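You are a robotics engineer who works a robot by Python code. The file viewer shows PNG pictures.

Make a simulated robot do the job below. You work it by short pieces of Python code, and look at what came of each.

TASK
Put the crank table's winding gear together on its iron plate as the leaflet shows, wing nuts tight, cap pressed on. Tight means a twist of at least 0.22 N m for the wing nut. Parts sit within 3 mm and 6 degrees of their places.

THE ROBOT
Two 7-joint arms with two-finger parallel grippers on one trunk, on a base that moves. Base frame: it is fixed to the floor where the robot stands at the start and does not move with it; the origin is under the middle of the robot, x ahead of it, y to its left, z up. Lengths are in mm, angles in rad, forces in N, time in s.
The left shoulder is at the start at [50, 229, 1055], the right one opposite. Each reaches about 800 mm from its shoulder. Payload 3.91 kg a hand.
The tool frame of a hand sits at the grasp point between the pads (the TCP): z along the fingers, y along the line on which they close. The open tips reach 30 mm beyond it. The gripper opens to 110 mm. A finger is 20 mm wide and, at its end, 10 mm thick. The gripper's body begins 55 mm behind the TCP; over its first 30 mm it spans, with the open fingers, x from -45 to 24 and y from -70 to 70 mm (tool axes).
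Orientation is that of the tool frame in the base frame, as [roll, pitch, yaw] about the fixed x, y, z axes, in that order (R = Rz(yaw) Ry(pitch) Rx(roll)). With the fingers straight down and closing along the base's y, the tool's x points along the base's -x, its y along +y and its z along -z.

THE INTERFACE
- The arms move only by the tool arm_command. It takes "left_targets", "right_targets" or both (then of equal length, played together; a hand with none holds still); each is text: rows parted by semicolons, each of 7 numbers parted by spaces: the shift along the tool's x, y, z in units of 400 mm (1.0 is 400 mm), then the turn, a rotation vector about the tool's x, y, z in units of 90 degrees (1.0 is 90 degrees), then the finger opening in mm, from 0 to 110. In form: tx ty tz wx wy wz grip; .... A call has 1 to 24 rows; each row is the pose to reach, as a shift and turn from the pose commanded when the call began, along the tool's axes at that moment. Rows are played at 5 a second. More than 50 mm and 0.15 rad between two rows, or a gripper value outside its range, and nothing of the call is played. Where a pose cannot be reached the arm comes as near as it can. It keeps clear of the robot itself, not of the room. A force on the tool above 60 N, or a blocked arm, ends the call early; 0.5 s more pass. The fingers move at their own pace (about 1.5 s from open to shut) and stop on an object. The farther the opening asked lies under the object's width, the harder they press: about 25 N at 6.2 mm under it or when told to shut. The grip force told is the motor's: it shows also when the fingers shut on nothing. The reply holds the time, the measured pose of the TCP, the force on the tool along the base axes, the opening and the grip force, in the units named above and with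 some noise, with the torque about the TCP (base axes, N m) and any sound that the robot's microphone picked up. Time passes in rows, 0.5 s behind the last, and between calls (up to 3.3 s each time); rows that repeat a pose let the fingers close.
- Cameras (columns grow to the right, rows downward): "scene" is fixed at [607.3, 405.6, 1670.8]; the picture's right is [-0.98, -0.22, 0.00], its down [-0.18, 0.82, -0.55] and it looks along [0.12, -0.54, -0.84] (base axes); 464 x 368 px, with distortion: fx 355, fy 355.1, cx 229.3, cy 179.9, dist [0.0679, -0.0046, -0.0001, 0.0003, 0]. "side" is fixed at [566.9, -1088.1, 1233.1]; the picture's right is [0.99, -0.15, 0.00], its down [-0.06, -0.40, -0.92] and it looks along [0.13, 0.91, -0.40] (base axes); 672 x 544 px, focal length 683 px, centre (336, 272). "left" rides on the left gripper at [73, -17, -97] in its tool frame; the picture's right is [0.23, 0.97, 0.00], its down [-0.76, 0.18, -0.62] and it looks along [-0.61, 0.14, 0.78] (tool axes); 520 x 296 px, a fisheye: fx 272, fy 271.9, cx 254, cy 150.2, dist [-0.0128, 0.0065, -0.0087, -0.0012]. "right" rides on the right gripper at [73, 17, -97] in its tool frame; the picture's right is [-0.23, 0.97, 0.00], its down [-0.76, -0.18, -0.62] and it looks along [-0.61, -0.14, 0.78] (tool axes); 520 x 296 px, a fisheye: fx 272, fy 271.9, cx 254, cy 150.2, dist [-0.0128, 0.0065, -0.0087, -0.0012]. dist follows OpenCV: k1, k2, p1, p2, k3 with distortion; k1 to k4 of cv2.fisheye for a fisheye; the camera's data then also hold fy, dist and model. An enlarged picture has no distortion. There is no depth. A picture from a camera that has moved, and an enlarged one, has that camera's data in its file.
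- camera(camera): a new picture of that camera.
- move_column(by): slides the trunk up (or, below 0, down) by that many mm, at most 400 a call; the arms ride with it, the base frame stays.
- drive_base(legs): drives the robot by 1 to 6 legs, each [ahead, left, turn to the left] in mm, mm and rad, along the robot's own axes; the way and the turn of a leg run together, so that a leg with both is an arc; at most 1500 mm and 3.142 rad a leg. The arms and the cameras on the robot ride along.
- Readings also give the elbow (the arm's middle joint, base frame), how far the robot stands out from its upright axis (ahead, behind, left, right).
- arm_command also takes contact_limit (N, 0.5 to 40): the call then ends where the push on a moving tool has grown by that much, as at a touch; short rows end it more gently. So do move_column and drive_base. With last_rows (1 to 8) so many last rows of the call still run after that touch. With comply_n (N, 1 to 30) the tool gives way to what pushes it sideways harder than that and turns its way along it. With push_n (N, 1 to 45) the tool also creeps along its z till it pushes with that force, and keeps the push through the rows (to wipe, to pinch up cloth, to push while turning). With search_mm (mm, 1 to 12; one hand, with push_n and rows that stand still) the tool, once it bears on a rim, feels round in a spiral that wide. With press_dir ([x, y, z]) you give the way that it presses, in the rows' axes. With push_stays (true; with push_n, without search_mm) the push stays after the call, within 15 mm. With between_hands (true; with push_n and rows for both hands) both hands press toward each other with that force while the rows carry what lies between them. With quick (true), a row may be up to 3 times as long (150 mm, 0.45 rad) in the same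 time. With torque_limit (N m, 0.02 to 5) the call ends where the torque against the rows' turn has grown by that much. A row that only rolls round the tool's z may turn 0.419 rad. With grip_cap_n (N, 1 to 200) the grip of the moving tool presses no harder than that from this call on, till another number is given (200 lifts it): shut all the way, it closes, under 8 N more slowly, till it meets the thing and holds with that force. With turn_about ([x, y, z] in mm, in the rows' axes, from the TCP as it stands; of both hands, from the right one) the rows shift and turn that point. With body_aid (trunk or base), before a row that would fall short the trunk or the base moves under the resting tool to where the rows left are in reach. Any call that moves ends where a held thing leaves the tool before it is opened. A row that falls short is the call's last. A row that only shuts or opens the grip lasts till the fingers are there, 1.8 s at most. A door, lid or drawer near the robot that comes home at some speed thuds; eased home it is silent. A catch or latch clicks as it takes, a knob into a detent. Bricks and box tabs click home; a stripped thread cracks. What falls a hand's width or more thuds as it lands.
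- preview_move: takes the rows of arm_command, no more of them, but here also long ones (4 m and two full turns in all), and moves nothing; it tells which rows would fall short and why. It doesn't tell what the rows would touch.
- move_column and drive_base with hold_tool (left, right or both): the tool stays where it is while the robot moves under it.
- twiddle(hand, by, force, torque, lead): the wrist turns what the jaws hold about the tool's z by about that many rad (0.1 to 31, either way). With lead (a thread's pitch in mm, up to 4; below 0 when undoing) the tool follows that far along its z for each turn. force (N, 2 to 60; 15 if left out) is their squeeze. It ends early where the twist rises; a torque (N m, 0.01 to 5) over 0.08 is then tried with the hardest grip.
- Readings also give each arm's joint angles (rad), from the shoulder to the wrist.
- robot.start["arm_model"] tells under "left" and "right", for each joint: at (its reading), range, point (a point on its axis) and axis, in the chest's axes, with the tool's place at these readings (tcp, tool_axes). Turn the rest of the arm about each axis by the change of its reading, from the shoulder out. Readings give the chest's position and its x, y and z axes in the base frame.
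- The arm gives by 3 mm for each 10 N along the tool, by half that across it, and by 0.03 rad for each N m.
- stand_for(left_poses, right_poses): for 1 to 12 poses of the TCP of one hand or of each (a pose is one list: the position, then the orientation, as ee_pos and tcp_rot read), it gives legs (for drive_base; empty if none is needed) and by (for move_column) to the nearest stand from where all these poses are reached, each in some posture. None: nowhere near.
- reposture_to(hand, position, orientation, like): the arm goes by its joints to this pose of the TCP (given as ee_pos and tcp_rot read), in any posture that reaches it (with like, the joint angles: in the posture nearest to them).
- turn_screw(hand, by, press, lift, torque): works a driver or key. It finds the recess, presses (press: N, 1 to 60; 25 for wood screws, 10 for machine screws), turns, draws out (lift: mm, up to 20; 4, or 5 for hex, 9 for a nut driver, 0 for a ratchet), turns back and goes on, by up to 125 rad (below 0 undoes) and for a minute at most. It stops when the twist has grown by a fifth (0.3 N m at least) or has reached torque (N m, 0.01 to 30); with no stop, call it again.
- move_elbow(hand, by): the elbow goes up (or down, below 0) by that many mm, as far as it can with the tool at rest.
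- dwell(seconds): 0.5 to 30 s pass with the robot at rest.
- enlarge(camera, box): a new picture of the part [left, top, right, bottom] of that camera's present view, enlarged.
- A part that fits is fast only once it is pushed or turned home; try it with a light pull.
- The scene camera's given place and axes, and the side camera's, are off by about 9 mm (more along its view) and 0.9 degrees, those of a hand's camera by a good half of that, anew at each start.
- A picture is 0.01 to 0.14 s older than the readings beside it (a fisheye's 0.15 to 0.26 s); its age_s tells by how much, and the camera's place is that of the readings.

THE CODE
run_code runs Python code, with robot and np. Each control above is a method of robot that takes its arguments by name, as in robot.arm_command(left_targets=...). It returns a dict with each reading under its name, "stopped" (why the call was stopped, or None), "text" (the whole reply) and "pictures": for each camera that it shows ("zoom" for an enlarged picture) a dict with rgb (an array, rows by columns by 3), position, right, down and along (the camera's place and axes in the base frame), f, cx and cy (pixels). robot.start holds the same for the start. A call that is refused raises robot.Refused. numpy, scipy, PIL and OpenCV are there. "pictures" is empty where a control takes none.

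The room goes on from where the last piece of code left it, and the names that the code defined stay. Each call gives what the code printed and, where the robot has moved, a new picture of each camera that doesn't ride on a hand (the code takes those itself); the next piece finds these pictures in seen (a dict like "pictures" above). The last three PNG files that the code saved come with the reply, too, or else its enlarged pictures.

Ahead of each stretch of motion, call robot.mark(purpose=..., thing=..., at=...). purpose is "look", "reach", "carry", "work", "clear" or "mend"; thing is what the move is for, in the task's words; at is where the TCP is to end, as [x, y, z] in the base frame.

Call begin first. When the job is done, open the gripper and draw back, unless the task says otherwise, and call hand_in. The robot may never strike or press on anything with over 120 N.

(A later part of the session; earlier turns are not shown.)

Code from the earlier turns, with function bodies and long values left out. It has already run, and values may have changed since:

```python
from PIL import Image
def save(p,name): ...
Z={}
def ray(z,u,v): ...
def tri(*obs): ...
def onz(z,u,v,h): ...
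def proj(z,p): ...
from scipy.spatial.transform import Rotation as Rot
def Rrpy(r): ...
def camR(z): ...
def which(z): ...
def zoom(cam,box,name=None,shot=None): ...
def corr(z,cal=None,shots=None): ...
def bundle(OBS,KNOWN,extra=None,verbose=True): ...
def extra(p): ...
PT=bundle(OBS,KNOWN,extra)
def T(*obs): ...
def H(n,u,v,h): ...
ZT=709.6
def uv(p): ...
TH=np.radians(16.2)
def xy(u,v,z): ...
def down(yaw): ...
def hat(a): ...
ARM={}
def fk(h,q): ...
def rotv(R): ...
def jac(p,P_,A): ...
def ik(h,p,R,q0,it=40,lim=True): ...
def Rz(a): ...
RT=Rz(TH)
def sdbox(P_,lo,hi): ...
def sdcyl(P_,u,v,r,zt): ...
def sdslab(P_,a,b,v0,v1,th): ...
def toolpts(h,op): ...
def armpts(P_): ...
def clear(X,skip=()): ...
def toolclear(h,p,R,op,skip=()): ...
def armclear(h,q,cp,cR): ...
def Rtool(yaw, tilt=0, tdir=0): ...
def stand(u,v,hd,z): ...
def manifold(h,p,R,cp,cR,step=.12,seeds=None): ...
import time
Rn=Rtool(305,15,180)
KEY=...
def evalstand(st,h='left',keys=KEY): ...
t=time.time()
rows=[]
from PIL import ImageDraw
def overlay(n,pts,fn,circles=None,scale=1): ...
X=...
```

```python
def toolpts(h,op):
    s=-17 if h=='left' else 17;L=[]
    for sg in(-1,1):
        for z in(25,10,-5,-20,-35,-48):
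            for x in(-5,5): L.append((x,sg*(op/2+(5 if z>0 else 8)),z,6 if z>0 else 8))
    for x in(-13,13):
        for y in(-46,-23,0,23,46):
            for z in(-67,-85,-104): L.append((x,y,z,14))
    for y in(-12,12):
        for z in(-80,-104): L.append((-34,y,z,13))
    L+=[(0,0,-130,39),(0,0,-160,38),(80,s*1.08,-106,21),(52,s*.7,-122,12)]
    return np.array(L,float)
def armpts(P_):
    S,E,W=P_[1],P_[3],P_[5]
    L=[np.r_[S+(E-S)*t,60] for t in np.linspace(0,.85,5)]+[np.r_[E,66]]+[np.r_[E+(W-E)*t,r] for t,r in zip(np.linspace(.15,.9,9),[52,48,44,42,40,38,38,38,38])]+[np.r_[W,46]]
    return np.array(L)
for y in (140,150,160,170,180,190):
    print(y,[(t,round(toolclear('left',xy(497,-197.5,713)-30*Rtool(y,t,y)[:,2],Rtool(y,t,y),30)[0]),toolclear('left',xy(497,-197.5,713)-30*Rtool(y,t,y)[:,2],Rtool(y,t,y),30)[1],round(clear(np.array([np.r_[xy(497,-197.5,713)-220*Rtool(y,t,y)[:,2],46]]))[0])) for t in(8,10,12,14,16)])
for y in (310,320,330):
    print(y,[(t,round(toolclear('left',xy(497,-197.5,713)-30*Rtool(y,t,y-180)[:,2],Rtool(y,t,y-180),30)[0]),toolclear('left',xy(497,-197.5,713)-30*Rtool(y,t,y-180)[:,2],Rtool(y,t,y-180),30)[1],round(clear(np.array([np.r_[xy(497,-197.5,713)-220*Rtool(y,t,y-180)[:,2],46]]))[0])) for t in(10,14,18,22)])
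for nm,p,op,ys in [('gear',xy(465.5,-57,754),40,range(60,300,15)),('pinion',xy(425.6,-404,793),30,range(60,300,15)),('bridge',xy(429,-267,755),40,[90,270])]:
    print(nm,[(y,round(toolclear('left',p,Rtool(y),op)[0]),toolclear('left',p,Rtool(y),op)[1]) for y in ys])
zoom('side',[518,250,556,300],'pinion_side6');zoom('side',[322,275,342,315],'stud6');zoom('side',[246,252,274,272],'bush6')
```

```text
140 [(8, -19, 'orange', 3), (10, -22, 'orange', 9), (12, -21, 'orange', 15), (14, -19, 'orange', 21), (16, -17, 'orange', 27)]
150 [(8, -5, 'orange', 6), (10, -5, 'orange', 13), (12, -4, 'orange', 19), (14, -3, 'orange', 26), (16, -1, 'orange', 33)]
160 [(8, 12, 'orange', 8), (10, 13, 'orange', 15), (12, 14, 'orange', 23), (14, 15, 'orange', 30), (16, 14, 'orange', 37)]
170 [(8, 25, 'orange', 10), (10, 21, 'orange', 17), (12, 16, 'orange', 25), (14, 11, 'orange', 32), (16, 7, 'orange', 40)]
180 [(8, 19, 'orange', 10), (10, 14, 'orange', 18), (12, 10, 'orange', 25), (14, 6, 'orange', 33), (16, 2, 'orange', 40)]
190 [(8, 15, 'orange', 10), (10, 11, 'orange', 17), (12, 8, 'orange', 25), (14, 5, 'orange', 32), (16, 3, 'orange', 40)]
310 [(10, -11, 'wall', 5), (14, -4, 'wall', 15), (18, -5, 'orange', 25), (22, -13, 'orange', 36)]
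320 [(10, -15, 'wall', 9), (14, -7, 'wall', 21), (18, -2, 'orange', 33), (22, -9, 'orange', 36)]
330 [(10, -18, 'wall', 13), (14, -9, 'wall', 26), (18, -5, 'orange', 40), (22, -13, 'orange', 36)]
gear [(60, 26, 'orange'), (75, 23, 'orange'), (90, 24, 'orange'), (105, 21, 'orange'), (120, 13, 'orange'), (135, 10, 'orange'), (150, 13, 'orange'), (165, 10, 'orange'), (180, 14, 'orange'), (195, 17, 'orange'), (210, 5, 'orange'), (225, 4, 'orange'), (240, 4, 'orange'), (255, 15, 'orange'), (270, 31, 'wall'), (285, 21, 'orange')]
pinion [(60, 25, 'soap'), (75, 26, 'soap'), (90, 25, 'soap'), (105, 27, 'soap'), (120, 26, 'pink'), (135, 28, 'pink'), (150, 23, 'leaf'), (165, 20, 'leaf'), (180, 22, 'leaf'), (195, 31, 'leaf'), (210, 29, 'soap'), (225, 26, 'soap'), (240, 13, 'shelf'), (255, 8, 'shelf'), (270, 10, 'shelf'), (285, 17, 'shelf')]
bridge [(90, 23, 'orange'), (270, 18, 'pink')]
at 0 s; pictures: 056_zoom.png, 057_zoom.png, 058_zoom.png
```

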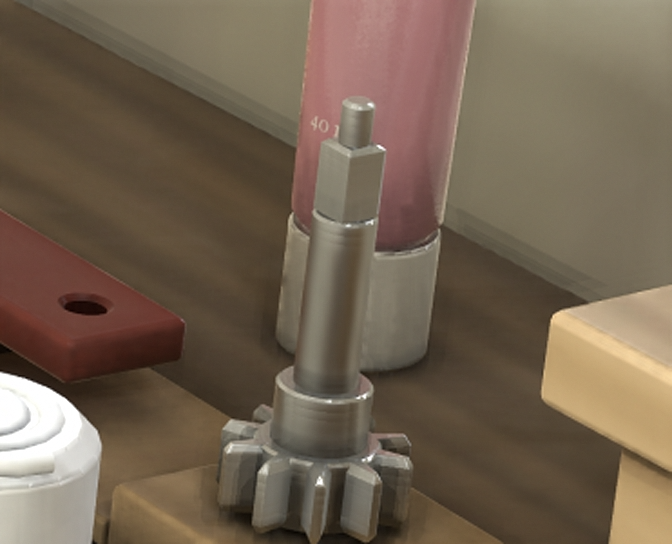

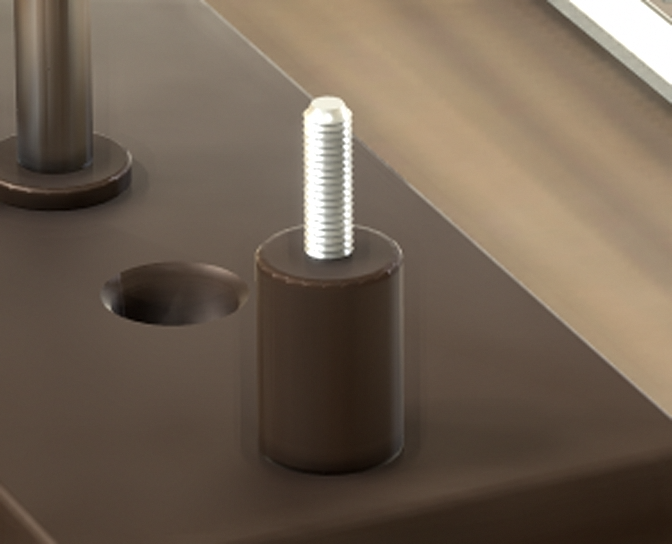

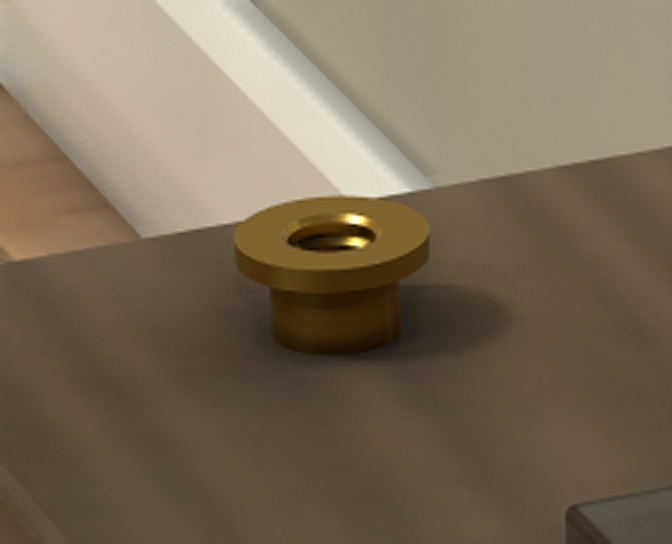

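```python
def pxmm(n,p):
    z=corr(n);return z['f']/((np.array(p)-z['position'])@z['along'])
def zon(n,u,v,p):
    o,d=ray(corr(n),u,v);t=((np.array(p[:2])-o[:2])@d[:2])/(d[:2]@d[:2]);return (o+t*d)[2]
s=pxmm('bush6',PT['bush']);print('bush',s,196/s,128/s,88/s,[round(zon('bush6',332,v,PT['bush']),1) for v in(233,254,329)])
s=pxmm('stud6',PT['studR top']);print('stud',s,50/s,146/s,[round(zon('stud6',329,v,PT['studR top']),1) for v in(103,254,443)])
s=pxmm('pinion_side6',PT['pinion top'])*1.06;print('pinion',s,np.array([34,64,97,195])/s,[round(zon('pinion_side6',u,v,PT['pinion top']),1) for u,v in((359,102),(354,145),(346,213),(325,384),(320,440),(312,503))])
s=pxmm('plate_side',PT['pin top']);print('pin',34/s,66/s,[round(zon('plate_side',u,v,PT['pin top']),1) for u,v in((336,214),(338,313),(338,321))])
g=np.array([H('gear6',u,v,ZT+24) for u,v in[(155,185),(251,166),(213,124),(193,225),(175,180),(232,168)]]);print('hub',np.linalg.norm(g[0]-g[1]),np.linalg.norm(g[2]-g[3]),np.linalg.norm(g[4]-g[5]))
for hh in(18,20,22,24): print(hh,uv(H('gear6',203.5,174.5,ZT+hh)))
for hh in(8,10,12): 
    g=np.array([H('gear6',u,v,ZT+hh) for u,v in[(243,68),(194,302),(335,183),(104,187)]]);print(hh,uv((g[0]+g[1])/2),np.linalg.norm(g[0]-g[1]))
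zoom('scene',[78,245,98,261],'nut2_6');zoom('side',[480,243,510,263],'nut2_side6');zoom('scene',[85,235,130,285],'orange6')
```

```text
bush 8.142155927328476 24.07224840071438 15.720652016793062 10.807948261545231 [np.float64(723.2), np.float64(720.5), np.float64(710.5)]
stud 8.25315127403744 6.058291959010707 17.690212520311263 [np.float64(769.9), np.float64(749.7), np.float64(724.0)]
pinion 6.8357410348247 [ 4.97  9.36 14.19 28.53] [np.float64(792.3), np.float64(785.1), np.float64(773.6), np.float64(744.3), np.float64(734.6), np.float64(723.5)]
pin 9.969806076985169 19.35315297297121 [np.float64(758.5), np.float64(726.6), np.float64(724.0)]
hub 21.46261904716983 22.489215966257028 12.745859112704556
18 [467.83 -58.6  727.6 ]
20 [467.11 -58.06 729.6 ]
22 [466.38 -57.52 731.6 ]
24 [465.66 -56.99 733.6 ]
8 [467.57 -59.09 717.6 ] 52.86492346945265
10 [466.86 -58.56 719.6 ] 52.75293307600453
12 [466.15 -58.03 721.6 ] 52.640942682556314
at 0 s; pictures: 059_zoom.png, 060_zoom.png, 061_zoom.png
```

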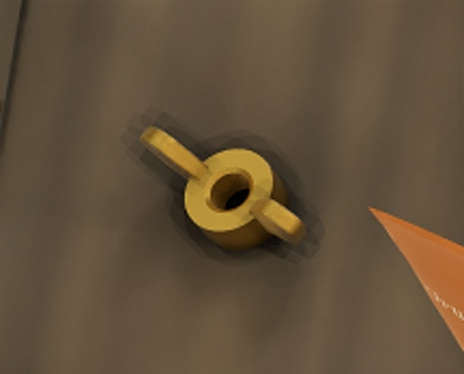

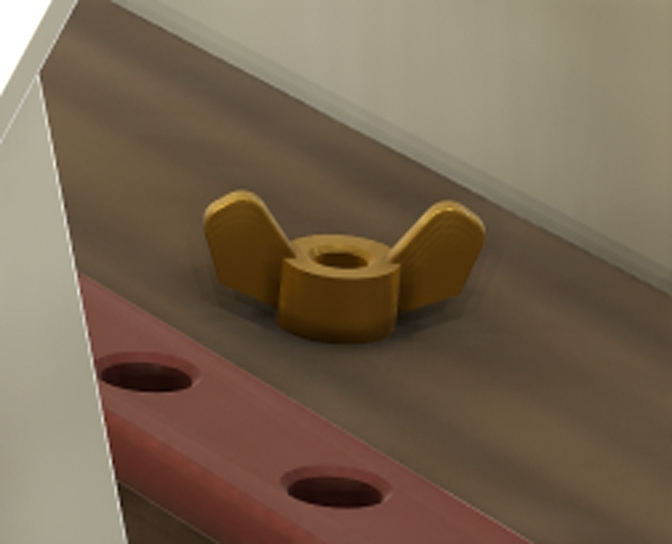

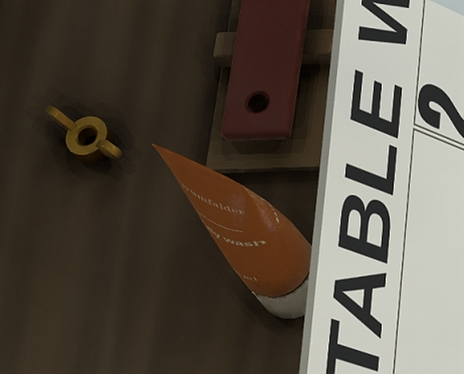

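```python
ZT=710.
print('orange top',uv(H('orange6',151,142,833)),uv(H('orange6',205,225,833)),'base',uv(H('orange6',281,290,715)))
w1=T(('nut2_6',152,135),('nut2_side6',450,206))[0];w2=T(('nut2_6',290,228),('nut2_side6',237,196))[0];c=T(('nut2_6',229,190),('nut2_side6',340,256))[0]
print(uv(w1),uv(w2),uv(c),np.degrees(np.arctan2(*(uv(w2)-uv(w1))[[1,0]])),np.array([282,120])/pxmm('nut2_side6',c))
Rn=Rtool(168,11,168)
KL={'gear':(xy(466,-57.5,750),Rtool(90)),'pinion':(xy(425.6,-404,790),Rtool(120)),'bridge':(xy(429,-267,756),Rtool(90)),
'nut':(xy(497,-197.5,713)-30*Rn[:,2],Rn),'pin':(xy(90,-208,770),Rtool(150)),'br2':(xy(90,-230,780),Rtool(270)),'studL':(xy(90,-150,795),Rtool(180)),'bush':(xy(50,-39,742),Rtool(180))}
KR={'nut1':(xy(80,-702,745),Rtool(180)),'cap':(xy(233,-808,745),Rtool(180)),'crank':(xy(145,-760,745),Rtool(193)),'studR':(xy(90,-295,795),Rtool(200)),'shaft':(xy(90,-247,810),Rtool(180))}
rows=[]
for u in(-190,-160,-130):
  for hd in(-15,-25,-35,-45):
    for v in(-250,-300,-350,-400):
      for z in(1170,1230):
        o=evalstand((u,v,hd,z),'left',KL)
        if all(o.values()):
            o2=evalstand((u,v,hd,z),'right',KR)
            if all(o2.values()): rows.append((min(x[0] for k,x in o.items() if k!='gear'),(u,v,hd,z),o,o2))
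rows.sort(key=lambda r:-r[0])
for r in rows[:24]: print(r[1],*r[2].values(),'|',*r[3].values())
```

```text
orange top [ 431.58 -146.56  833.  ] [ 410.53 -117.42  833.  ] base [ 419.94 -135.6   715.  ]
[ 508.38 -204.67  726.77] [ 485.17 -188.34  725.16] [ 497.16 -197.32  719.02] 144.87419607727512 [35.64 15.17]
at 0 s; pictures: none, as the robot has not moved
```

```python
print(list(KL),list(KR))
for st in [(-160,-300,-25,1200),(-160,-350,-25,1200),(-160,-300,-35,1200),(-130,-350,-25,1200),(-130,-400,-15,1200),(-130,-350,-35,1200),(-190,-300,-45,1200),(-100,-380,-20,1200),(-100,-380,-20,1260)]:
    print(st,*evalstand(st,'left',KL).values(),'|',*evalstand(st,'right',KR).values())
```

```text
['gear', 'pinion', 'bridge', 'nut', 'pin', 'br2', 'studL', 'bush'] ['nut1', 'cap', 'crank', 'studR', 'shaft']
(-160, -300, -25, 1200) (14, -42, 19) None (24, -37, 18) (20, -38, 17) (157, 82, 16) (162, 72, 15) (169, 141, 18) None | (97, 97, 13) (78, 78, 16) None (136, 118, 12) (168, 126, 9)
(-160, -350, -25, 1200) (14, -42, 20) None (25, -35, 18) (20, -40, 16) (157, 110, 17) (162, 100, 17) (169, 169, 23) None | (97, 97, 14) None None (136, 118, 9) None
(-160, -300, -35, 1200) (14, -42, 22) None (33, -42, 19) (20, -34, 19) (157, 65, 15) (162, 54, 15) None None | (97, 97, 11) None (64, 64, 8) (136, 125, 10) None
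(-130, -350, -25, 1200) (14, -42, 21) None (33, -41, 18) (20, -35, 17) (157, 79, 14) (162, 68, 14) None None | (97, 97, 15) None None (136, 112, 9) None
(-130, -400, -15, 1200) (14, -42, 19) None (23, -38, 18) (20, -42, 14) (157, 136, 18) (162, 124, 17) (169, 169, 24) None | (97, 97, 18) (78, 78, 13) (64, 64, 13) (136, 104, 9) None
(-130, -350, -35, 1200) (14, -42, 24) (41, 11, 10) (36, -42, 19) (20, -34, 19) None None None None | (97, 97, 13) None None (131, 119, 6) None
(-190, -300, -45, 1200) (14, -42, 25) None (31, -38, 21) (20, -37, 20) (157, 90, 19) (162, 80, 18) None None | (97, 97, 8) None (64, 64, 15) None None
(-100, -380, -20, 1200) (14, -42, 21) None (35, -41, 18) (20, -35, 17) None (156, 66, 10) None None | (97, 97, 17) (78, 78, 12) (64, 64, 11) (136, 101, 8) None
(-100, -380, -20, 1260) (14, -38, 20) None (36, -40, 18) (20, -40, 16) None None None None | (97, 97, 16) (78, 78, 10) (64, 64, 10) (136, 123, 7) None
at 0 s; pictures: none, as the robot has not moved
```

```python
def Rax(h,i,d):
    m=ARM[h];return np.eye(3)+np.sin(d)*m['K'][i]+(1-np.cos(d))*m['K2'][i]
def sub1(w,p,q):
    p=p-w*(w@p);q=q-w*(w@q);return np.arctan2(w@np.cross(p,q),p@q)
def sub2(w1,w2,p,q):
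    c=w1@w2;al=(c*(w2@p)-w1@q)/(c*c-1);be=(c*(w1@q)-w2@p)/(c*c-1);x=np.cross(w1,w2)
    g=(p@p-al*al-be*be-2*al*be*c)/(x@x)
    if g<0:return []
    return [(sub1(w1,z,q),sub1(w2,p,z)) for z in(al*w1+be*w2+s*np.sqrt(g)*x for s in(1,-1))]
def wrapin(a,lo,hi):
    for k in(0,-1,1):
        if lo<=a+2*np.pi*k<=hi:return a+2*np.pi*k
Q4=np.linspace(.3,2.51,200);DT={}
for h in ARM:
    m=ARM[h];DT[h]=np.array([np.linalg.norm(Rax(h,3,q-m['at'][3])@(m['pt'][5]-m['pt'][3])+m['pt'][3]-m['pt'][1]) for q in Q4])
def ikq3(h,pl,Rl,q3):
    m=ARM[h];at=m['at'];rg=m['rng'];G=Rl@m['R'].T;W=pl+G@(m['pt'][5]-m['tcp']);S=m['pt'][1];d=np.linalg.norm(W-S)
    if d>DT[h][0] or d<DT[h][-1]:return []
    q4=np.interp(d,DT[h][::-1],Q4[::-1]);R34=Rax(h,2,q3-at[2]);p=R34@(Rax(h,3,q4-at[3])@(m['pt'][5]-m['pt'][3])+m['pt'][3]-S);R34=R34@Rax(h,3,q4-at[3]);out=[]
    for d1,d2 in sub2(m['ax'][0],m['ax'][1],p,W-S):
        q1=wrapin(at[0]+d1,*rg[0]);q2=wrapin(at[1]+d2,*rg[1])
        if q1 is None or q2 is None:continue
        M=(Rax(h,0,d1)@Rax(h,1,d2)@R34).T@G
        for d5,d6 in sub2(m['ax'][4],m['ax'][5],m['ax'][6],M@m['ax'][6]):
            N=(Rax(h,4,d5)@Rax(h,5,d6)).T@M;d7=sub1(m['ax'][6],m['ax'][5],N@m['ax'][5])
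            w=[wrapin(at[i]+dd,*rg[i]) for i,dd in((4,d5),(5,d6),(6,d7))]
            if None not in w:out.append(np.array([q1,q2,q3,q4]+w))
    return out
def table(h,p,R,st,q3s=np.arange(-2.5,.1,.3),full=False):
    cp,cR=stand(*st) if len(st)==4 else st;o=[]
    for q3 in q3s:
        ss=[q for q in ikq3(h,cR.T@(p-cp),cR.T@R,q3) if q[5]>0 and q[1]<1.57] 
        if full:
            for q in ikq3(h,cR.T@(p-cp),cR.T@R,q3): print('   ',q,armclear(h,q,cp,cR),uv(cR@fk(h,q)[2][3]+cp))
        o.append('%4d'%armclear(h,ss[0],cp,cR)[0] if ss else '   .')
    return ''.join(o)
for st in [(-160,-330,-30,1200),(-130,-330,-30,1230),(-190,-300,-45,1200)]:
    print(st)
    for k,(p,R) in KL.items(): print('%8s'%k,table('left',p,R,st))
    for k,(p,R) in KR.items(): print('%8s'%k,table('right',p,R,st))
for k in('nut','pinion','bridge','gear','pin','br2','bush'):
    print(k);table('left',*KL[k],(-160,-330,-30,1200),q3s=np.arange(-2.2,.1,.6),full=True)
```

```text
(-160, -330, -30, 1200)
    gear   14  14  14  11   2  -8 -20 -34 -40
  pinion    .   .   .   .   .   . -29 -34   .
  bridge   28  22  14   2 -12 -29 -37 -34 -32
     nut   20  20  13   1 -11 -25 -35 -36 -37
     pin   92  91 102 119 139 157 157 157   .
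     br2   91  79  84 100 122 149 162   .   .
   studL  159 167 169 169 169 169 169 169 169
    bush    .   .   .   .   .   .   .   .   .
    nut1   97  97  97  97  97  97   .   .   .
     cap   78  78  78  78  78  78  78  78   .
   crank    .   .   .   .   .   .  64  64   .
   studR    .   . 134 122   .   .   .   .   .
   shaft    .   .   . 134   .   .   .   .   .
(-130, -330, -30, 1230)
    gear   14  14  14  14  14   5  -7 -23 -38
  pinion    .  41  38  29   .   .   . -30   .
  bridge   37  31  24  13  -1 -19 -37 -34 -34
     nut   20  20  20  14   1 -13 -28 -36 -39
     pin   77  72  84 105 132   .   .   .   .
     br2   78  64  69  89 118 154   .   .   .
   studL    .   .   .   .   .   .   .   .   .
    bush  161   .   .   .   .   .   .   .   .
    nut1   97  97  97  97  97  97   .   .   .
     cap   78   .   .   .   .  78  78  78   .
   crank    .  64   .   .   .   .  64  64   .
   studR    .   . 132 124   .   .   .   .   .
   shaft    .   . 150 137   .   .   .   .   .
(-190, -300, -45, 1200)
    gear   14  14  14  14  14  14  11   0 -16
  pinion    .   .  35   .   .   .   . -34 -36
  bridge   31  26  21  13   5  -6 -22 -38 -36
     nut   20  20  20  15   7  -2 -15 -30 -36
     pin   95  90  90  93 100 111 132 157 157
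     br2   94  84  80  80  86  98 124 162   .
   studL    .   .   .   .   .   .   .   .   .
    bush  146 151 155 158 161 165 170   .   .
    nut1   97  97  97  97   .   .  97   .   .
     cap    .   .   .   .   .   .   .   .   .
   crank   64  64  64  64  64  64  64   .   .
   studR    .   .   . 136   .   .   .   .   .
   shaft    .   .   .   .   .   .   .   .   .
nut
    [ 1.34  0.88 -2.2   1.15  1.63 -0.62  0.67] (20.532436259103974, 'sill') [ 286.4   -58.33 1140.25]
    [ 1.34  0.88 -2.2   1.15 -1.51  0.62 -2.47] (20.503283410901247, 'sill') [ 286.4   -58.33 1140.25]
    [ 1.01  0.95 -1.6   1.15  1.32 -0.83  0.64] (1.1273830525253672, 'leaf') [ 261.46  -30.41 1094.77]
    [ 1.01  0.95 -1.6   1.15 -1.82  0.83 -2.51] (1.1682162053657095, 'leaf') [ 261.46  -30.41 1094.77]
    [ 0.67  0.9  -1.    1.15  1.05 -1.03  0.54] (-25.274157597373996, 'leaf') [ 232.33  -24.56 1044.84]
    [ 0.67  0.9  -1.    1.15 -2.09  1.03 -2.61] (-25.245564371975167, 'leaf') [ 232.33  -24.56 1044.84]
    [ 0.43  0.69 -0.4   1.15  0.71 -1.25  0.34] (-36.467436102033176, 'leaf') [195.58 -49.48 985.7 ]
    [ 0.43  0.69 -0.4   1.15 -2.43  1.25 -2.8 ] (-36.516571744568765, 'leaf') [195.58 -49.48 985.7 ]
pinion
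    [ 1.46  0.45 -2.2   1.1   1.82 -0.93  0.08] (37.016787402111376, 'leaf') [ 303.22 -193.64 1156.59]
    [ 1.17  0.54 -1.6   1.1   1.36 -1.21  0.08] (20.620965417499377, 'leaf') [ 288.69 -160.36 1090.91]
    [ 0.87  0.47 -1.    1.1   0.94 -1.46 -0.04] (-14.251085268832778, 'leaf') [ 254.39 -160.93 1024.85]
    [ 0.66  0.23 -0.4   1.1   0.42 -1.66 -0.29] (-34.936472574259376, 'leaf') [ 202.63 -202.46  970.91]
    [ 0.66  0.23 -0.4   1.1  -2.72  1.66  2.86] (-34.93520010558011, 'leaf') [ 202.63 -202.46  970.91]
bridge
    [ 1.4   0.79 -2.2   1.28  1.68 -0.82 -0.55] (22.728105815974494, 'leaf') [ 296.85  -89.29 1149.39]
    [ 1.4   0.79 -2.2   1.28 -1.47  0.82  2.59] (22.755918808746756, 'leaf') [ 296.85  -89.29 1149.39]
    [ 1.05  0.87 -1.6   1.28  1.35 -1.07 -0.57] (2.8770312786714243, 'leaf') [ 271.77  -56.86 1092.71]
    [ 1.05  0.87 -1.6   1.28 -1.79  1.07  2.57] (2.9327124099155597, 'leaf') [ 271.77  -56.86 1092.71]
    [ 0.7   0.8  -1.    1.28  1.05 -1.31 -0.67] (-29.447246811471153, 'leaf') [ 237.81  -51.81 1032.87]
    [ 0.7   0.8  -1.    1.28 -2.09  1.31  2.48] (-29.378935248131327, 'leaf') [ 237.81  -51.81 1032.87]
    [ 0.44  0.56 -0.4   1.28  0.65 -1.55 -0.88] (-35.04949255302886, 'leaf') [190.26 -85.37 966.75]
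    [ 0.44  0.56 -0.4   1.28 -2.49  1.55  2.26] (-34.98923536873038, 'leaf') [190.26 -85.37 966.75]
gear
    [ 1.31  1.1  -2.2   1.07  1.95 -0.77 -1.2 ] (14.677298332642735, 'sill') [ 259.18    3.53 1149.55]
    [ 1.31  1.1  -2.2   1.07 -1.19  0.77  1.94] (14.548138245057999, 'sill') [ 259.18    3.53 1149.55]
    [ 0.96  1.16 -1.6   1.07  1.64 -0.93 -1.15] (11.712935794398511, 'leaf') [ 236.9    23.56 1117.04]
    [ 0.96  1.16 -1.6   1.07 -1.5   0.93  1.99] (11.780244378821635, 'leaf') [ 236.9    23.56 1117.04]
    [ 0.6   1.11 -1.    1.07  1.38 -1.1  -1.16] (-8.468958152756606, 'leaf') [ 214.94   30.45 1080.14]
    [ 0.6   1.11 -1.    1.07 -1.76  1.1   1.98] (-8.398522768909395, 'leaf') [ 214.94   30.45 1080.14]
    [ 0.33  0.95 -0.4   1.07  1.04 -1.3  -1.24] (-34.875667367402, 'leaf') [ 188.97   18.5  1028.83]
    [ 0.33  0.95 -0.4   1.07 -2.1   1.3   1.9 ] (-34.80145532501919, 'leaf') [ 188.97   18.5  1028.83]
pin
    [ 0.98  1.08 -2.2   2.39  0.44 -1.14  1.68] (91.13654757120793, 'leaf') [ 240.53   10.4  1101.52]
    [ 0.98  1.08 -2.2   2.39 -2.7   1.14 -1.46] (91.13654757120793, 'leaf') [ 240.53   10.4  1101.52]
    [ 0.44  1.16 -1.6   2.39  0.44 -1.25  1.44] (119.1433501566415, 'leaf') [ 187.88   53.21 1072.13]
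    [ 0.44  1.16 -1.6   2.39 -2.7   1.25 -1.71] (119.1433501566415, 'leaf') [ 187.88   53.21 1072.13]
    [-0.1   1.1  -1.    2.39  0.41 -1.35  1.2 ] (157.43013566629003, 'leaf') [ 127.24   78.42 1043.45]
    [-0.1   1.1  -1.    2.39 -2.73  1.35 -1.94] (157.5732357484774, 'leaf') [ 127.24   78.42 1043.45]
    [-0.59  0.74 -0.4   2.39  0.3  -1.52  0.76] (157.46677493208628, 'leaf') [ -0.64  76.56 994.75]
    [-0.59  0.74 -0.4   2.39 -2.84  1.52 -2.38] (157.6032225283701, 'leaf') [ -0.64  76.56 994.75]
br2
    [ 1.04  1.   -2.2   2.4   0.5  -1.19 -2.46] (79.49728963580705, 'leaf') [ 254.04  -13.26 1098.49]
    [ 1.04  1.   -2.2   2.4  -2.64  1.19  0.68] (79.49728963580705, 'leaf') [ 254.04  -13.26 1098.49]
    [ 0.5   1.1  -1.6   2.4   0.49 -1.33 -2.73] (100.65939857436825, 'leaf') [ 196.37   36.58 1059.45]
    [ 0.5   1.1  -1.6   2.4  -2.66  1.33  0.41] (100.65939857436825, 'leaf') [ 196.37   36.58 1059.45]
    [-0.05  1.02 -1.    2.4   0.43 -1.45 -2.99] (149.42533279373004, 'leaf') [ 126.89   63.62 1022.97]
    [-0.05  1.02 -1.    2.4  -2.71  1.45  0.15] (149.42533279373004, 'leaf') [ 126.89   63.62 1022.97]
    [-0.54  0.61 -0.4   2.4   0.25 -1.64  2.79] (162.34185131693715, 'leaf') [-19.09  50.14 968.76]
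bush
    [ 0.57  1.54 -2.2   2.26 -0.09 -0.72  2.18] (178.46569213818773, 'leaf') [ 156.35  108.95 1171.14]
    [-0.02  1.54 -1.6   2.26 -0.08 -0.72  2.15] (178.47611072968826, 'leaf') [ 151.43  111.86 1171.44]
    [-0.61  1.54 -1.    2.26 -0.06 -0.71  2.13] (178.49702562124833, 'leaf') [ 146.63  114.58 1171.7 ]
at 0 s; pictures: none, as the robot has not moved
```

```python
def pose6(p,R): return [float(x) for x in p]+[float(x) for x in Rot.from_matrix(R).as_euler('xyz')]
def ask(L=None,Rr=None):
    kw={}
    if L: kw['left_poses']=[pose6(*a) for a in L]
    if Rr: kw['right_poses']=[pose6(*a) for a in Rr]
    r=robot.stand_for(**kw);t=r['text'];legs=r.get('legs')
    if not isinstance(legs,list): return t
    x=np.zeros(2);h=0
    for a,l,tn in legs: x=x+Rz(h)[:2,:2]@[a,l];h+=tn
    return uv([x[0],x[1],0])[:2],round(np.degrees(h-TH)),r.get('by')
for u in(430,480,530,580,630,700,800):
    print(u,ask([(xy(u,-300,1000),Rtool(200))],[(xy(u,-600,1000),Rtool(160))]))
print(ask([KL[k] for k in('gear','pinion','bridge','nut','pin')]))
```

```text
430 (array([-124.73, -394.57]), -1, -100.0)
480 legs: None
by: None
530 legs: None
by: None
580 legs: None
by: None
630 legs: None
by: None
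700 legs: None
by: None
800 legs: None
by: None
(array([-247.85, -280.7 ]), -76, 100.0)
at 0 s; pictures: scene, side
```

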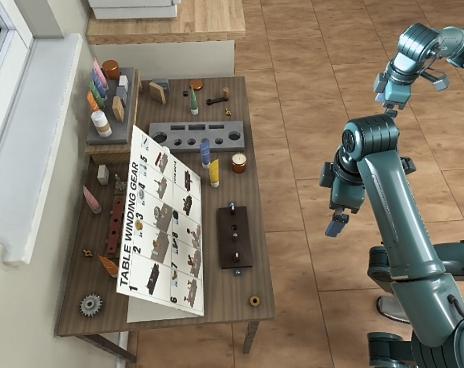

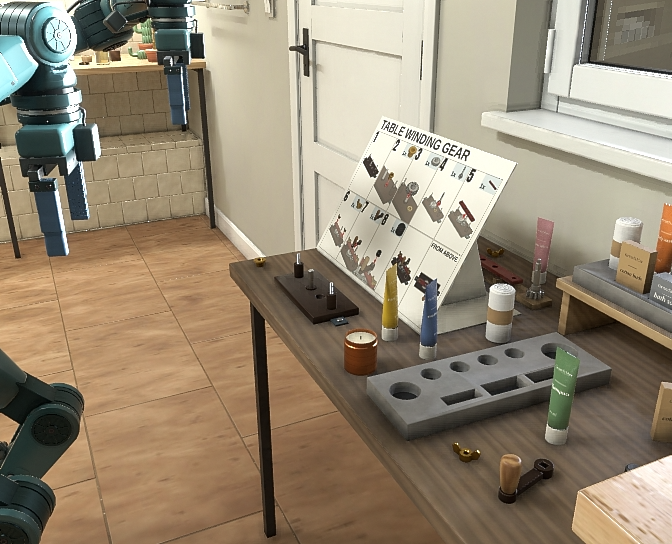

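```python
for hd in(-16,-31,-46):
  for u in(-220,-190,-160,-130,-100):
    cp,cR=stand(u,-330,hd,1200);d=RT@[595,0,-190]
    print(hd,u,ask([(cp+cR@[50,229,0]+d,Rtool(200))],[(cp+cR@[50,-229,0]+d,Rtool(160))]))
KL['gear']=(xy(466,-57.5,750),Rtool(270));KL['bridge']=(xy(429,-267,756),Rtool(270));KL['br2']=(xy(90,-230,780),Rtool(90));KL['pinion']=(xy(425.6,-404,790),Rtool(200));KL['pin']=(xy(90,-208,770),Rtool(180))
def best(h,p,R,st,q3):
    cp,cR=stand(*st);ss=[q for q in ikq3(h,cR.T@(p-cp),cR.T@R,q3) if q[5]>0]
    if not ss: return None
    q=min(ss,key=lambda q:q[1]);return armclear(h,q,cp,cR)[0],q
rows=[]
for u in(-220,-190,-160,-130):
  for hd in(0,-15,-30,-45,-60):
    for v in range(-450,-99,50):
      for z in(1190,1230,1265):
        o={k:best('left',*KL[k],(u,v,hd,z),-2.0 if k in('gear','pinion','bridge','nut') else -1.6) for k in KL if k!='bush'}
        if all(o.values()):
            q4=[x[1][3] for x in o.values()]
            if max(q4)<2.35 and min(q4)>.6: rows.append((min(o[k][0] for k in('pinion','bridge'))+min(o['nut'][0],25)+o['gear'][0],(u,v,hd,z),[int(o[k][0]) for k in('gear','pinion','bridge','nut')],round(min(q4),2),round(max(q4),2)))
rows.sort(key=lambda r:-r[0])
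for r in rows[:40]: print(*r[1:])
```

```text
-16 -220 legs: None
by: None
-16 -190 legs: None
by: None
-16 -160 legs: None
by: None
-16 -130 legs: None
by: None
-16 -100 legs: None
by: None
-31 -220 legs: None
by: None
-31 -190 legs: None
by: None
-31 -160 legs: None
by: None
-31 -130 legs: None
by: None
-31 -100 legs: None
by: None
-46 -220 legs: None
by: None
-46 -190 legs: None
by: None
-46 -160 legs: None
by: None
-46 -130 legs: None
by: None
-46 -100 legs: None
by: None
(-130, -100, -60, 1230) [14, 41, 44, 20] 0.96 2.35
(-130, -100, -60, 1265) [14, 41, 44, 20] 0.81 2.23
(-130, -400, -60, 1230) [14, 41, 43, 20] 1.07 2.33
(-130, -450, -60, 1230) [14, 41, 43, 20] 0.86 2.25
(-130, -450, -60, 1265) [14, 41, 44, 20] 0.66 2.13
(-130, -400, -60, 1265) [14, 41, 44, 20] 0.92 2.2
(-160, -400, -60, 1265) [14, 41, 40, 20] 0.73 2.2
(-160, -100, -60, 1230) [14, 39, 40, 20] 0.79 2.34
(-130, -150, -45, 1230) [14, 39, 39, 20] 0.78 2.33
(-160, -450, -60, 1230) [14, 41, 38, 20] 0.65 2.24
(-160, -100, -60, 1265) [14, 36, 39, 20] 0.6 2.22
(-190, -150, -60, 1265) [14, 36, 33, 20] 0.73 2.27
(-190, -400, -60, 1230) [14, 41, 33, 20] 0.69 2.31
(-160, -200, -45, 1265) [14, 36, 32, 20] 0.73 2.27
(-130, -250, -30, 1265) [14, 33, 27, 20] 0.68 2.26
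(-190, -250, -45, 1265) [14, 34, 25, 20] 0.79 2.27
(-160, -350, -30, 1265) [14, 35, 20, 20] 0.75 2.26
(-160, -300, -30, 1265) [14, 31, 19, 20] 0.73 2.26
(-130, -350, -15, 1265) [14, 25, 11, 11] 0.63 2.24
(-190, -350, -30, 1230) [14, 27, 11, 11] 0.68 2.34
(-190, -300, -30, 1230) [14, 22, 11, 10] 0.65 2.34
at 0 s; pictures: scene, side
```

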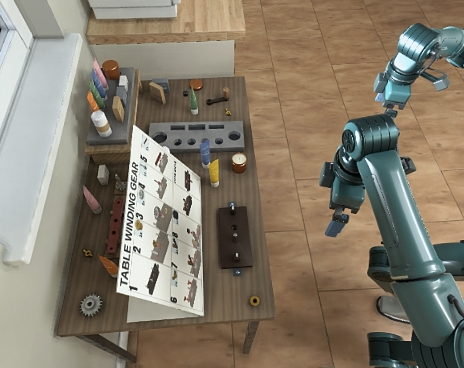

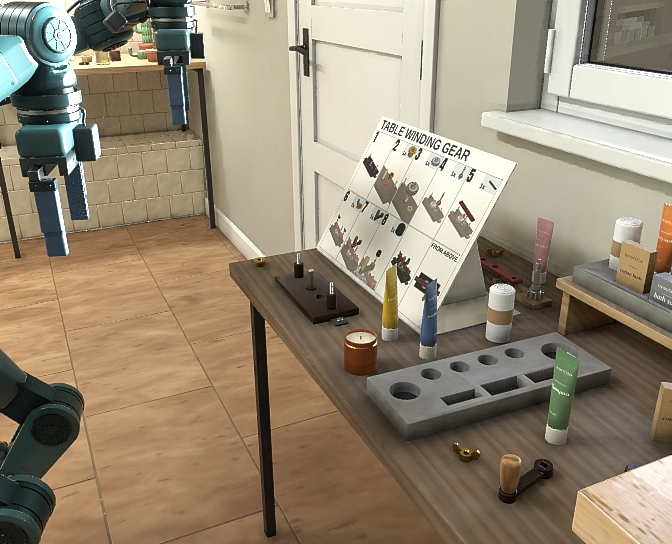

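```python
S=set()
for u in(440,480,520,560,600):
    for v in(-250,-400,-550):
        for z in(880,1080):
            a=ask([(xy(u,v,z),Rtool(200))])
            if not isinstance(a,str): S.add((a[1],int(a[0][0]),int(a[0][1]),a[2]))
for s in sorted(S): print(s)
```

```text
(-106, 156, 304, 0.0)
(-106, 228, 283, 0.0)
(-106, 228, 283, 100.0)
(-76, -259, -589, 100.0)
(-76, -259, -589, 200.0)
(-76, -247, -280, 100.0)
(-76, -247, -280, 200.0)
(-76, -226, -208, -100.0)
(-76, -217, -445, -100.0)
(-46, -217, -445, -100.0)
(-31, -196, -373, -100.0)
(-31, -187, -610, -100.0)
at 0 s; pictures: scene, side
```

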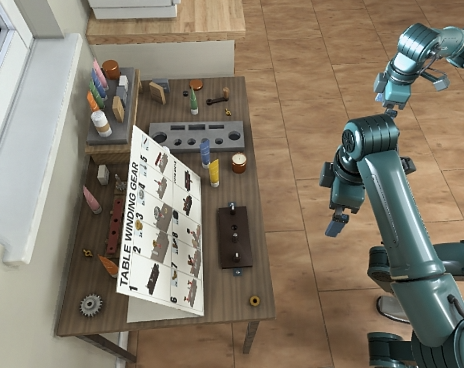

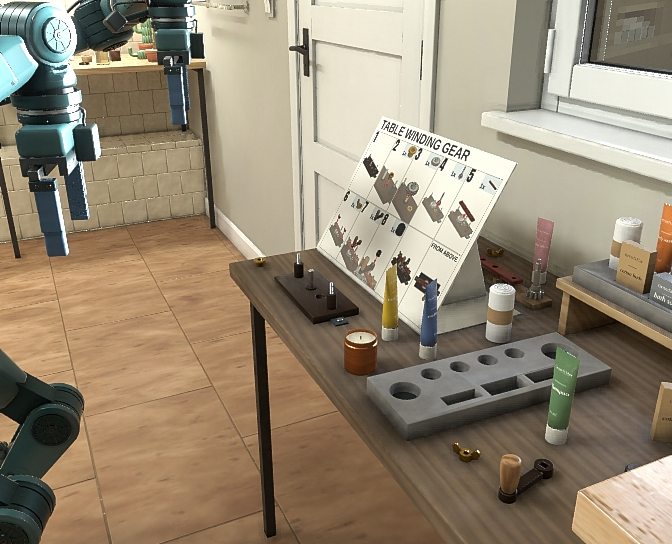

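```python
LOG=[];LAST=dict(robot.start)
def rec(r,show=True,h=None):
    LAST.update({k:v for k,v in r.items() if k!='pictures'});LOG.append({k:v for k,v in r.items() if k!='pictures'})
    if show:
        print('stopped:',r.get('stopped'),'clock',r.get('clock'))
        for hh in([h] if h else['left','right']):
            if hh+'_ee_pos' in r: print(hh,meas(hh),'F',RT.T@np.array(r[hh+'_force']),'M',RT.T@np.array(r[hh+'_moment']),'grip',r[hh+'_grasp_force'],'q',np.array(r[hh+'_joint angles']),'elbow',uv(r[hh+'_elbow']),'chest z',r['chest position'][2])
    return r
def s2pose(s):
    R=Rot.from_rotvec(np.radians([-s[5],s[4],0])).as_matrix()@Rz(np.radians(s[3]))@np.diag([1.,-1,-1])
    return xy(*s[:3]),RT@R
def pose2s(p,R,g=0,near=180):
    Rl=RT.T@R;up=-Rl[:,2];a=np.cross([0,0,1],up);n=np.linalg.norm(a);rv=a/n*np.arctan2(n,up[2]) if n>1e-9 else np.zeros(3)
    x=Rot.from_rotvec(-rv).as_matrix()@Rl[:,0];yaw=np.degrees(np.arctan2(x[1],x[0]));yaw=(yaw-near+180)%360-180+near
    return np.r_[uv(p),yaw,np.degrees(rv[1]),-np.degrees(rv[0]),g]
ST={}
def meas(h):
    return pose2s(np.array(LAST[h+'_ee_pos']),Rrpy(LAST[h+'_tcp_rot']),LAST[h+'_opening'],ST[h][3] if h in ST else 180)
def leg_to(u,v,hd):
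    x,y,a=LAST['robot x, y, heading'];t=TH+np.radians(hd)-a;d=Rz(-a)[:2,:2]@(xy(u,v,0)[:2]-[x,y])
    V=np.array([[np.sin(t),-(1-np.cos(t))],[1-np.cos(t),np.sin(t)]])/t if abs(t)>1e-4 else np.eye(2)
    return [float(k) for k in np.linalg.solve(V,d)]+[float(t)]
for k,(p,R) in {'bush':(xy(50.6,-39.5,749),Rtool(180)),'hole':(xy(90,-247,755),Rtool(180)),'bush hover':(xy(50.6,-39.5,820),Rtool(180))}.items():
    print(k,[best('left',p,R,(-300,-250,-25,1240),q3)[1] for q3 in(-1.0,-1.5)])
L=leg_to(-300,-250,-25);print(L)
robot.mark(purpose='reach',thing='bush',at=[float(x) for x in xy(50.6,-39.5,749)])
r=rec(robot.move_column(by=185))
r=rec(robot.drive_base(legs=[L]));print(r['text'])
```

```text
bush [array([ 0.05,  1.23, -1.  ,  1.99, -2.41,  0.97, -1.82]), array([ 0.47,  1.27, -1.5 ,  1.99, -2.4 ,  0.87, -1.69])]
hole [array([ 0.38,  0.6 , -1.  ,  1.73, -2.5 ,  1.45, -1.81]), array([ 0.74,  0.7 , -1.5 ,  1.73, -2.29,  1.23, -1.57])]
bush hover [array([ 0.13,  1.41, -1.  ,  2.2 , -2.3 ,  1.03, -1.77]), array([ 0.59,  1.43, -1.5 ,  2.2 , -2.3 ,  0.98, -1.71])]
[324.03491360110496, -111.1668821705826, -0.158588974175501]
stopped: None clock 2.9
left [ -95.81 -135.14 1245.2   163.89    0.1    -0.05  109.8 ] F [ 0.1  -0.03  0.5 ] M [ 0.01 -0.02  0.  ] grip 0.0 q [ 1.9   0.23 -1.42  1.29 -1.31  1.87 -2.02] elbow [-164.92  143.82 1342.4 ] chest z 1239.2
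right [-299.05 -432.54 1175.3   163.82    0.05   -0.05  110.1 ] F [-0.07  0.12 -0.5 ] M [-0.   -0.01  0.03] grip 0.1 q [ 1.46  1.18 -1.    2.05 -1.38  2.01 -2.24] elbow [-528.2  -572.88 1232.9 ] chest z 1239.2
stopped: None clock 5.5
left [ 149.57 -431.46 1245.8   154.6     0.04   -0.05  109.8 ] F [0.65 0.44 0.2 ] M [-0.   -0.04  0.  ] grip 0.0 q [ 1.91  0.23 -1.42  1.29 -1.31  1.87 -2.02] elbow [ 126.59 -146.02 1340.1 ] chest z 1239.0
right [ -98.42 -691.81 1176.2   154.48    0.07    0.01  110.1 ] F [0.44 0.08 0.1 ] M [ 0.01  0.01 -0.01] grip 0.1 q [ 1.46  1.18 -0.99  2.05 -1.38  2.01 -2.24] elbow [-349.82 -791.53 1235.8 ] chest z 1239.0
clock: 5.5
left_ee_pos: [798.7, -183.9, 1245.8]
left_tcp_rot: [-3.142, -0.001, 2.981]
left_force: [0.5, 0.6, 0.2]
left_moment: [0.01, -0.04, 0.0]
left_opening: 109.8
left_grasp_force: 0.0
left_joint angles: [1.906, 0.229, -1.424, 1.286, -1.309, 1.869, -2.019]
left_elbow: [697.0, 83.8, 1340.1]
right_ee_pos: [633.2, -503.1, 1176.2]
right_tcp_rot: [-3.141, -0.001, 2.979]
right_force: [0.4, 0.2, 0.1]
right_moment: [0.01, 0.01, -0.01]
right_opening: 110.1
right_grasp_force: 0.1
right_joint angles: [1.461, 1.176, -0.995, 2.049, -1.381, 2.009, -2.239]
right_elbow: [419.6, -669.0, 1235.8]
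trunk travel left (down, up): [-459.0, 44.0]
robot x, y, heading: [320.8, -138.3, -0.156]
stands out: [526.0, 295.0, 346.0, 579.0]
chest position: [319.7, -137.0, 1239.0]
chest axes: [[0.9867, -0.1623, -0.0004], [0.1623, 0.9867, 0.0002], [0.0004, -0.0003, 1.0]]
at 6 s; pictures: scene, side
```

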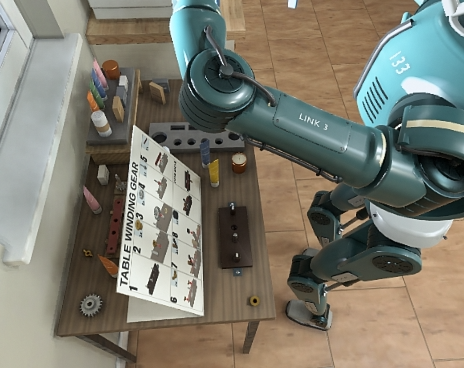

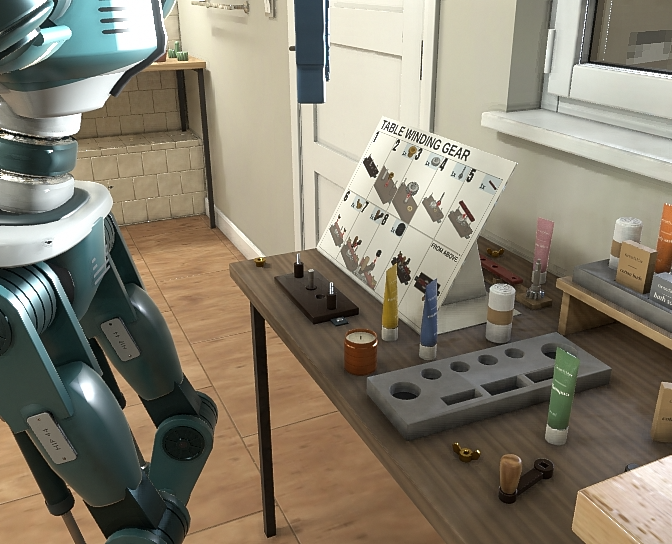

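```python
Z['side1']=dict(seen['side']);Z['scene1']=dict(seen['scene'])
cp=np.array(LAST['chest position']);cR=Rz(-0.163)
def onplane(n,u,v,lat):
    o,d=ray(corr(n),u,v);nn=cR[:,1];t=(lat-(o-cp)@nn)/(d@nn);p=o+t*d;return np.r_[(cR.T@(p-cp))[:2],p[2]]
for nm,(u,v,l) in {'thigh':(135,278,130),'thigh2':(165,322,130),'thigh3':(184,372,130),'knee':(216,425,130),'pelvis':(112,195,0),'chest':(166,40,0),'chest2':(112,95,0)}.items(): print(nm,onplane('side1',u,v,l))
for nm,(u,v,h) in {'hip out':(400,277,760),'thigh out':(345,282,620),'knee out':(300,295,450),'chest':(355,95,1180),'toe':(286,310,20)}.items(): print(nm,(cR.T@(H('scene1',u,v,h)-cp))[:2])
for h in('left','right'):
    p,R,_,_=fk(h,LAST[h+'_joint angles']);C=np.array(LAST['chest axes']).T;print(C@p+cp-LAST[h+'_ee_pos'],rotv(C@R@Rrpy(LAST[h+'_tcp_rot']).T))
def shot(h,name,show=False):
    p=robot.camera(camera=h)['pictures'][h];p['cam']=h;p['shot']=name;Z[name]=p
    if show: Image.fromarray(p['rgb']).resize((1040,592),Image.LANCZOS).save(name+'.png')
    return p
shot('left','L1',True);shot('right','R1',True)
```

```text
thigh [ 43.5  130.   777.78]
thigh2 [ 84.56 130.   696.04]
thigh3 [107.51 130.   597.29]
knee [155.24 130.   485.24]
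pelvis [ 71.94  -0.   959.9 ]
chest [ 167.71    0.   1161.21]
chest2 [  90.47   -0.   1094.13]
hip out [-97.53 156.21]
thigh out [  0.14 165.46]
knee out [ 96.93 196.82]
chest [162.74  33.76]
toe [101.93 144.36]
[-0.34  0.33 -0.44] [ 0. -0. -0.]
[-0.7   1.55 -0.5 ] [-0. -0. -0.]
at 6 s; pictures: L1.png, R1.png
```

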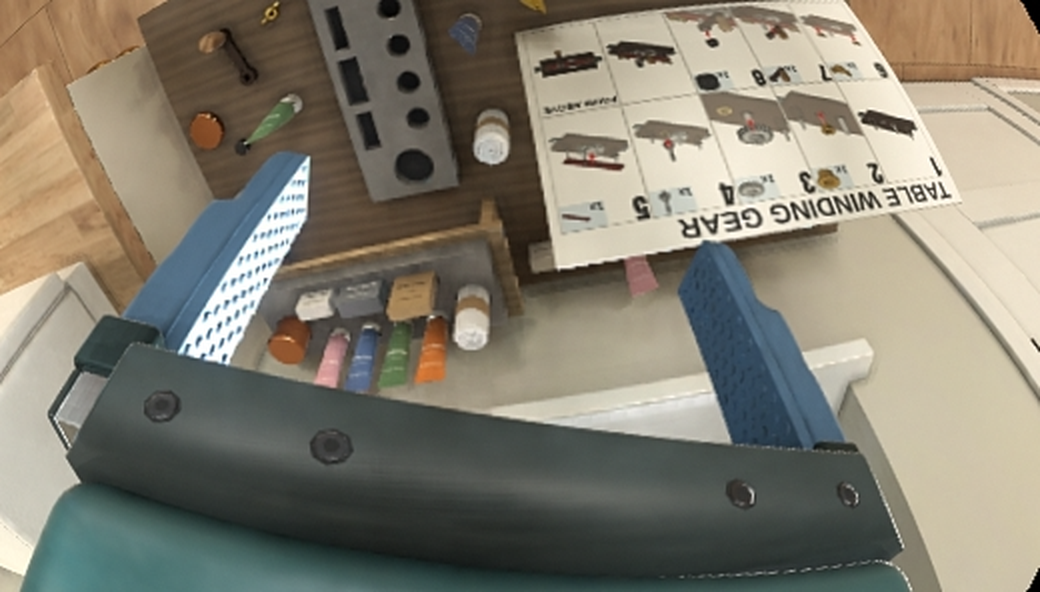

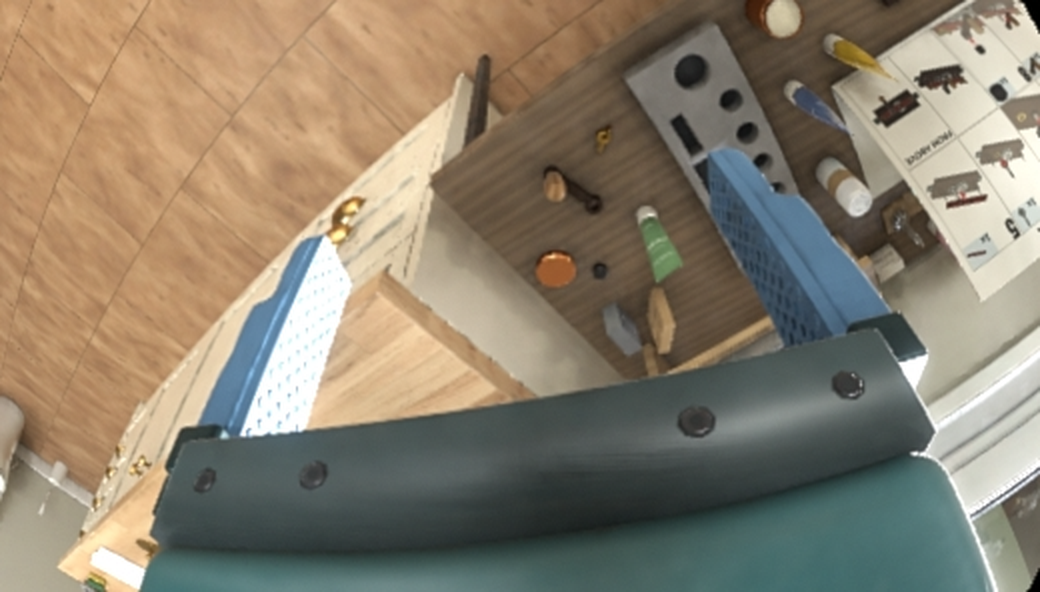

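```python
def path(s0,wps,v=42.,w=7.5,smooth=3):
    """wps: list of 7-vectors (u,v,z,yaw,tu,tv,grip), or (vector, own speed in mm a row)"""
    pts=[np.array(s0,float)];ts=[0.]
    for wp in wps:
        vv=v
        if len(wp)==2: wp,vv=wp
        wp=np.array(wp,float);d=wp-pts[-1]
        ts.append(ts[-1]+max(np.linalg.norm(d[:3])/vv,np.linalg.norm(d[3:6])/w,abs(d[6])/14,1e-3));pts.append(wp)
    pts=np.array(pts);Tt=ts[-1];k=smooth-1;n=max(1,int(np.ceil(Tt+k-1e-6)));out=[]
    for i in range(1,n+1):
        t=i*(Tt+k)/n;tt=t-np.linspace(0,k,21)
        out.append([np.interp(tt,ts,pts[:,j]).mean() for j in range(7)])
    out=np.array(out);out[-1]=pts[-1];return out
def rowtext(s0,S):
    p0,R0=s2pose(s0);L=[];prev=np.zeros(3)
    for s in S:
        p,R=s2pose(s);rv=Rot.from_matrix(R0.T@R).as_rotvec();n=np.linalg.norm(rv)
        if n>1e-6:
            alt=rv*(1-2*np.pi/n)
            if np.linalg.norm(alt-prev)<np.linalg.norm(rv-prev): rv=alt
        prev=rv
        L.append(' '.join('%.6f'%x for x in np.r_[R0.T@(p-p0)/400,rv/(np.pi/2)])+' %.1f'%np.clip(s[6],0,110))
    return '; '.join(L)
def chest():
    return np.array(LAST['chest position']),Rz(np.arctan2(LAST['chest axes'][0][1],LAST['chest axes'][0][0]))
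def simulate(h,S,q=None,verbose=True):
    cp,cR=chest();q=np.array(LAST[h+'_joint angles'] if q is None else q);wa=(1e9,);wt=(1e9,);bad=[]
    for i,s in enumerate(S):
        p,R=s2pose(s);q,ok=ik(h,cR.T@(p-cp),cR.T@R,q)
        if not ok: bad.append(i)
        wa=min(wa,armclear(h,q,cp,cR)+(i,));wt=min(wt,toolclear(h,p,R,s[6])+(i,))
    if verbose: print('sim rows',len(S),'arm',wa,'tool',wt,'unreached',bad,'q end',q)
    return q
def play(h,S,show=True,**kw):
    r=None
    for i in range(0,len(S),24):
        part=S[i:i+24];r=rec(robot.arm_command(**{h+'_targets':rowtext(ST[h],part)},**kw),show and (i+24>=len(S)),h)
        if r['stopped']:
            print('STOP:',r['stopped']);g=part[-1][6];ST[h]=meas(h);ST[h][6]=g;return r
        ST[h]=np.array(part[-1])
    return r
def fkmeas(h):
    cp,cR=chest();p,R,_,_=fk(h,LAST[h+'_joint angles']);return pose2s(cR@p+cp,cR@R,LAST[h+'_opening'],ST[h][3] if h in ST else 180)
def sync(h):
    g=ST[h][6] if h in ST else 110;ST[h]=(meas(h)+fkmeas(h))/2;ST[h][6]=g
def mark(p,t,s): robot.mark(purpose=p,thing=t,at=[round(float(x),1) for x in xy(*s[:3])])
sync('left');sync('right');print(ST)
S=path(ST['left'],[(55,-60,900,178,0,0,44),((50.6,-39.5,795,180,0,0,40),30)])
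simulate('left',S);print(robot.preview_move(left_targets=rowtext(ST['left'],S))['text'])
```

```text
{'left': array([ 149.46, -431.25, 1245.67,  154.58,    0.  ,   -0.04,  110.  ]), 'right': array([ -98.52, -690.99, 1176.05,  154.47,    0.  ,    0.05,  110.  ])}
sim rows 18 arm (204.05040088645498, 'leaf', 17) tool (134.631333628843, 'leaf', 17) unreached [] q end [ 1.03  1.38 -2.05  2.14 -2.36  0.86 -1.6 ]
every row is in reach
at 6 s; pictures: scene, side
```

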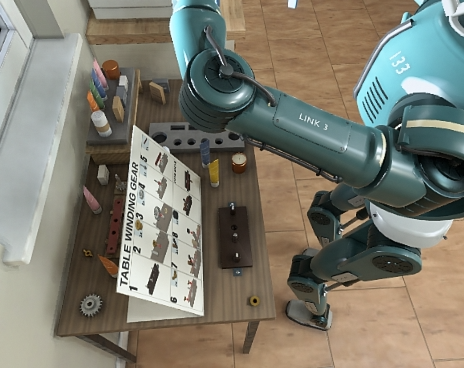

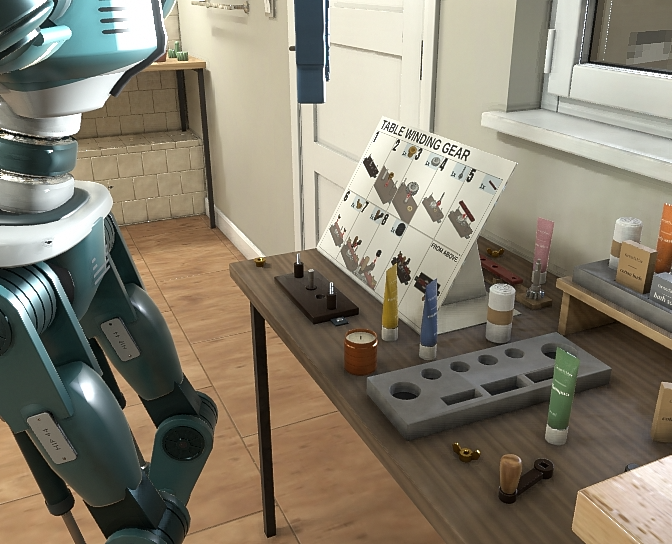

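```python
zoom('right',[255,55,345,145],'R1far',shot='R1')
zoom('left',[80,0,170,90],'L1far',shot='L1')
zoom('left',[258,5,345,60],'L1leaf',shot='L1')
```

```text
at 6 s; pictures: 125_zoom.png, 126_zoom.png, 127_zoom.png
```

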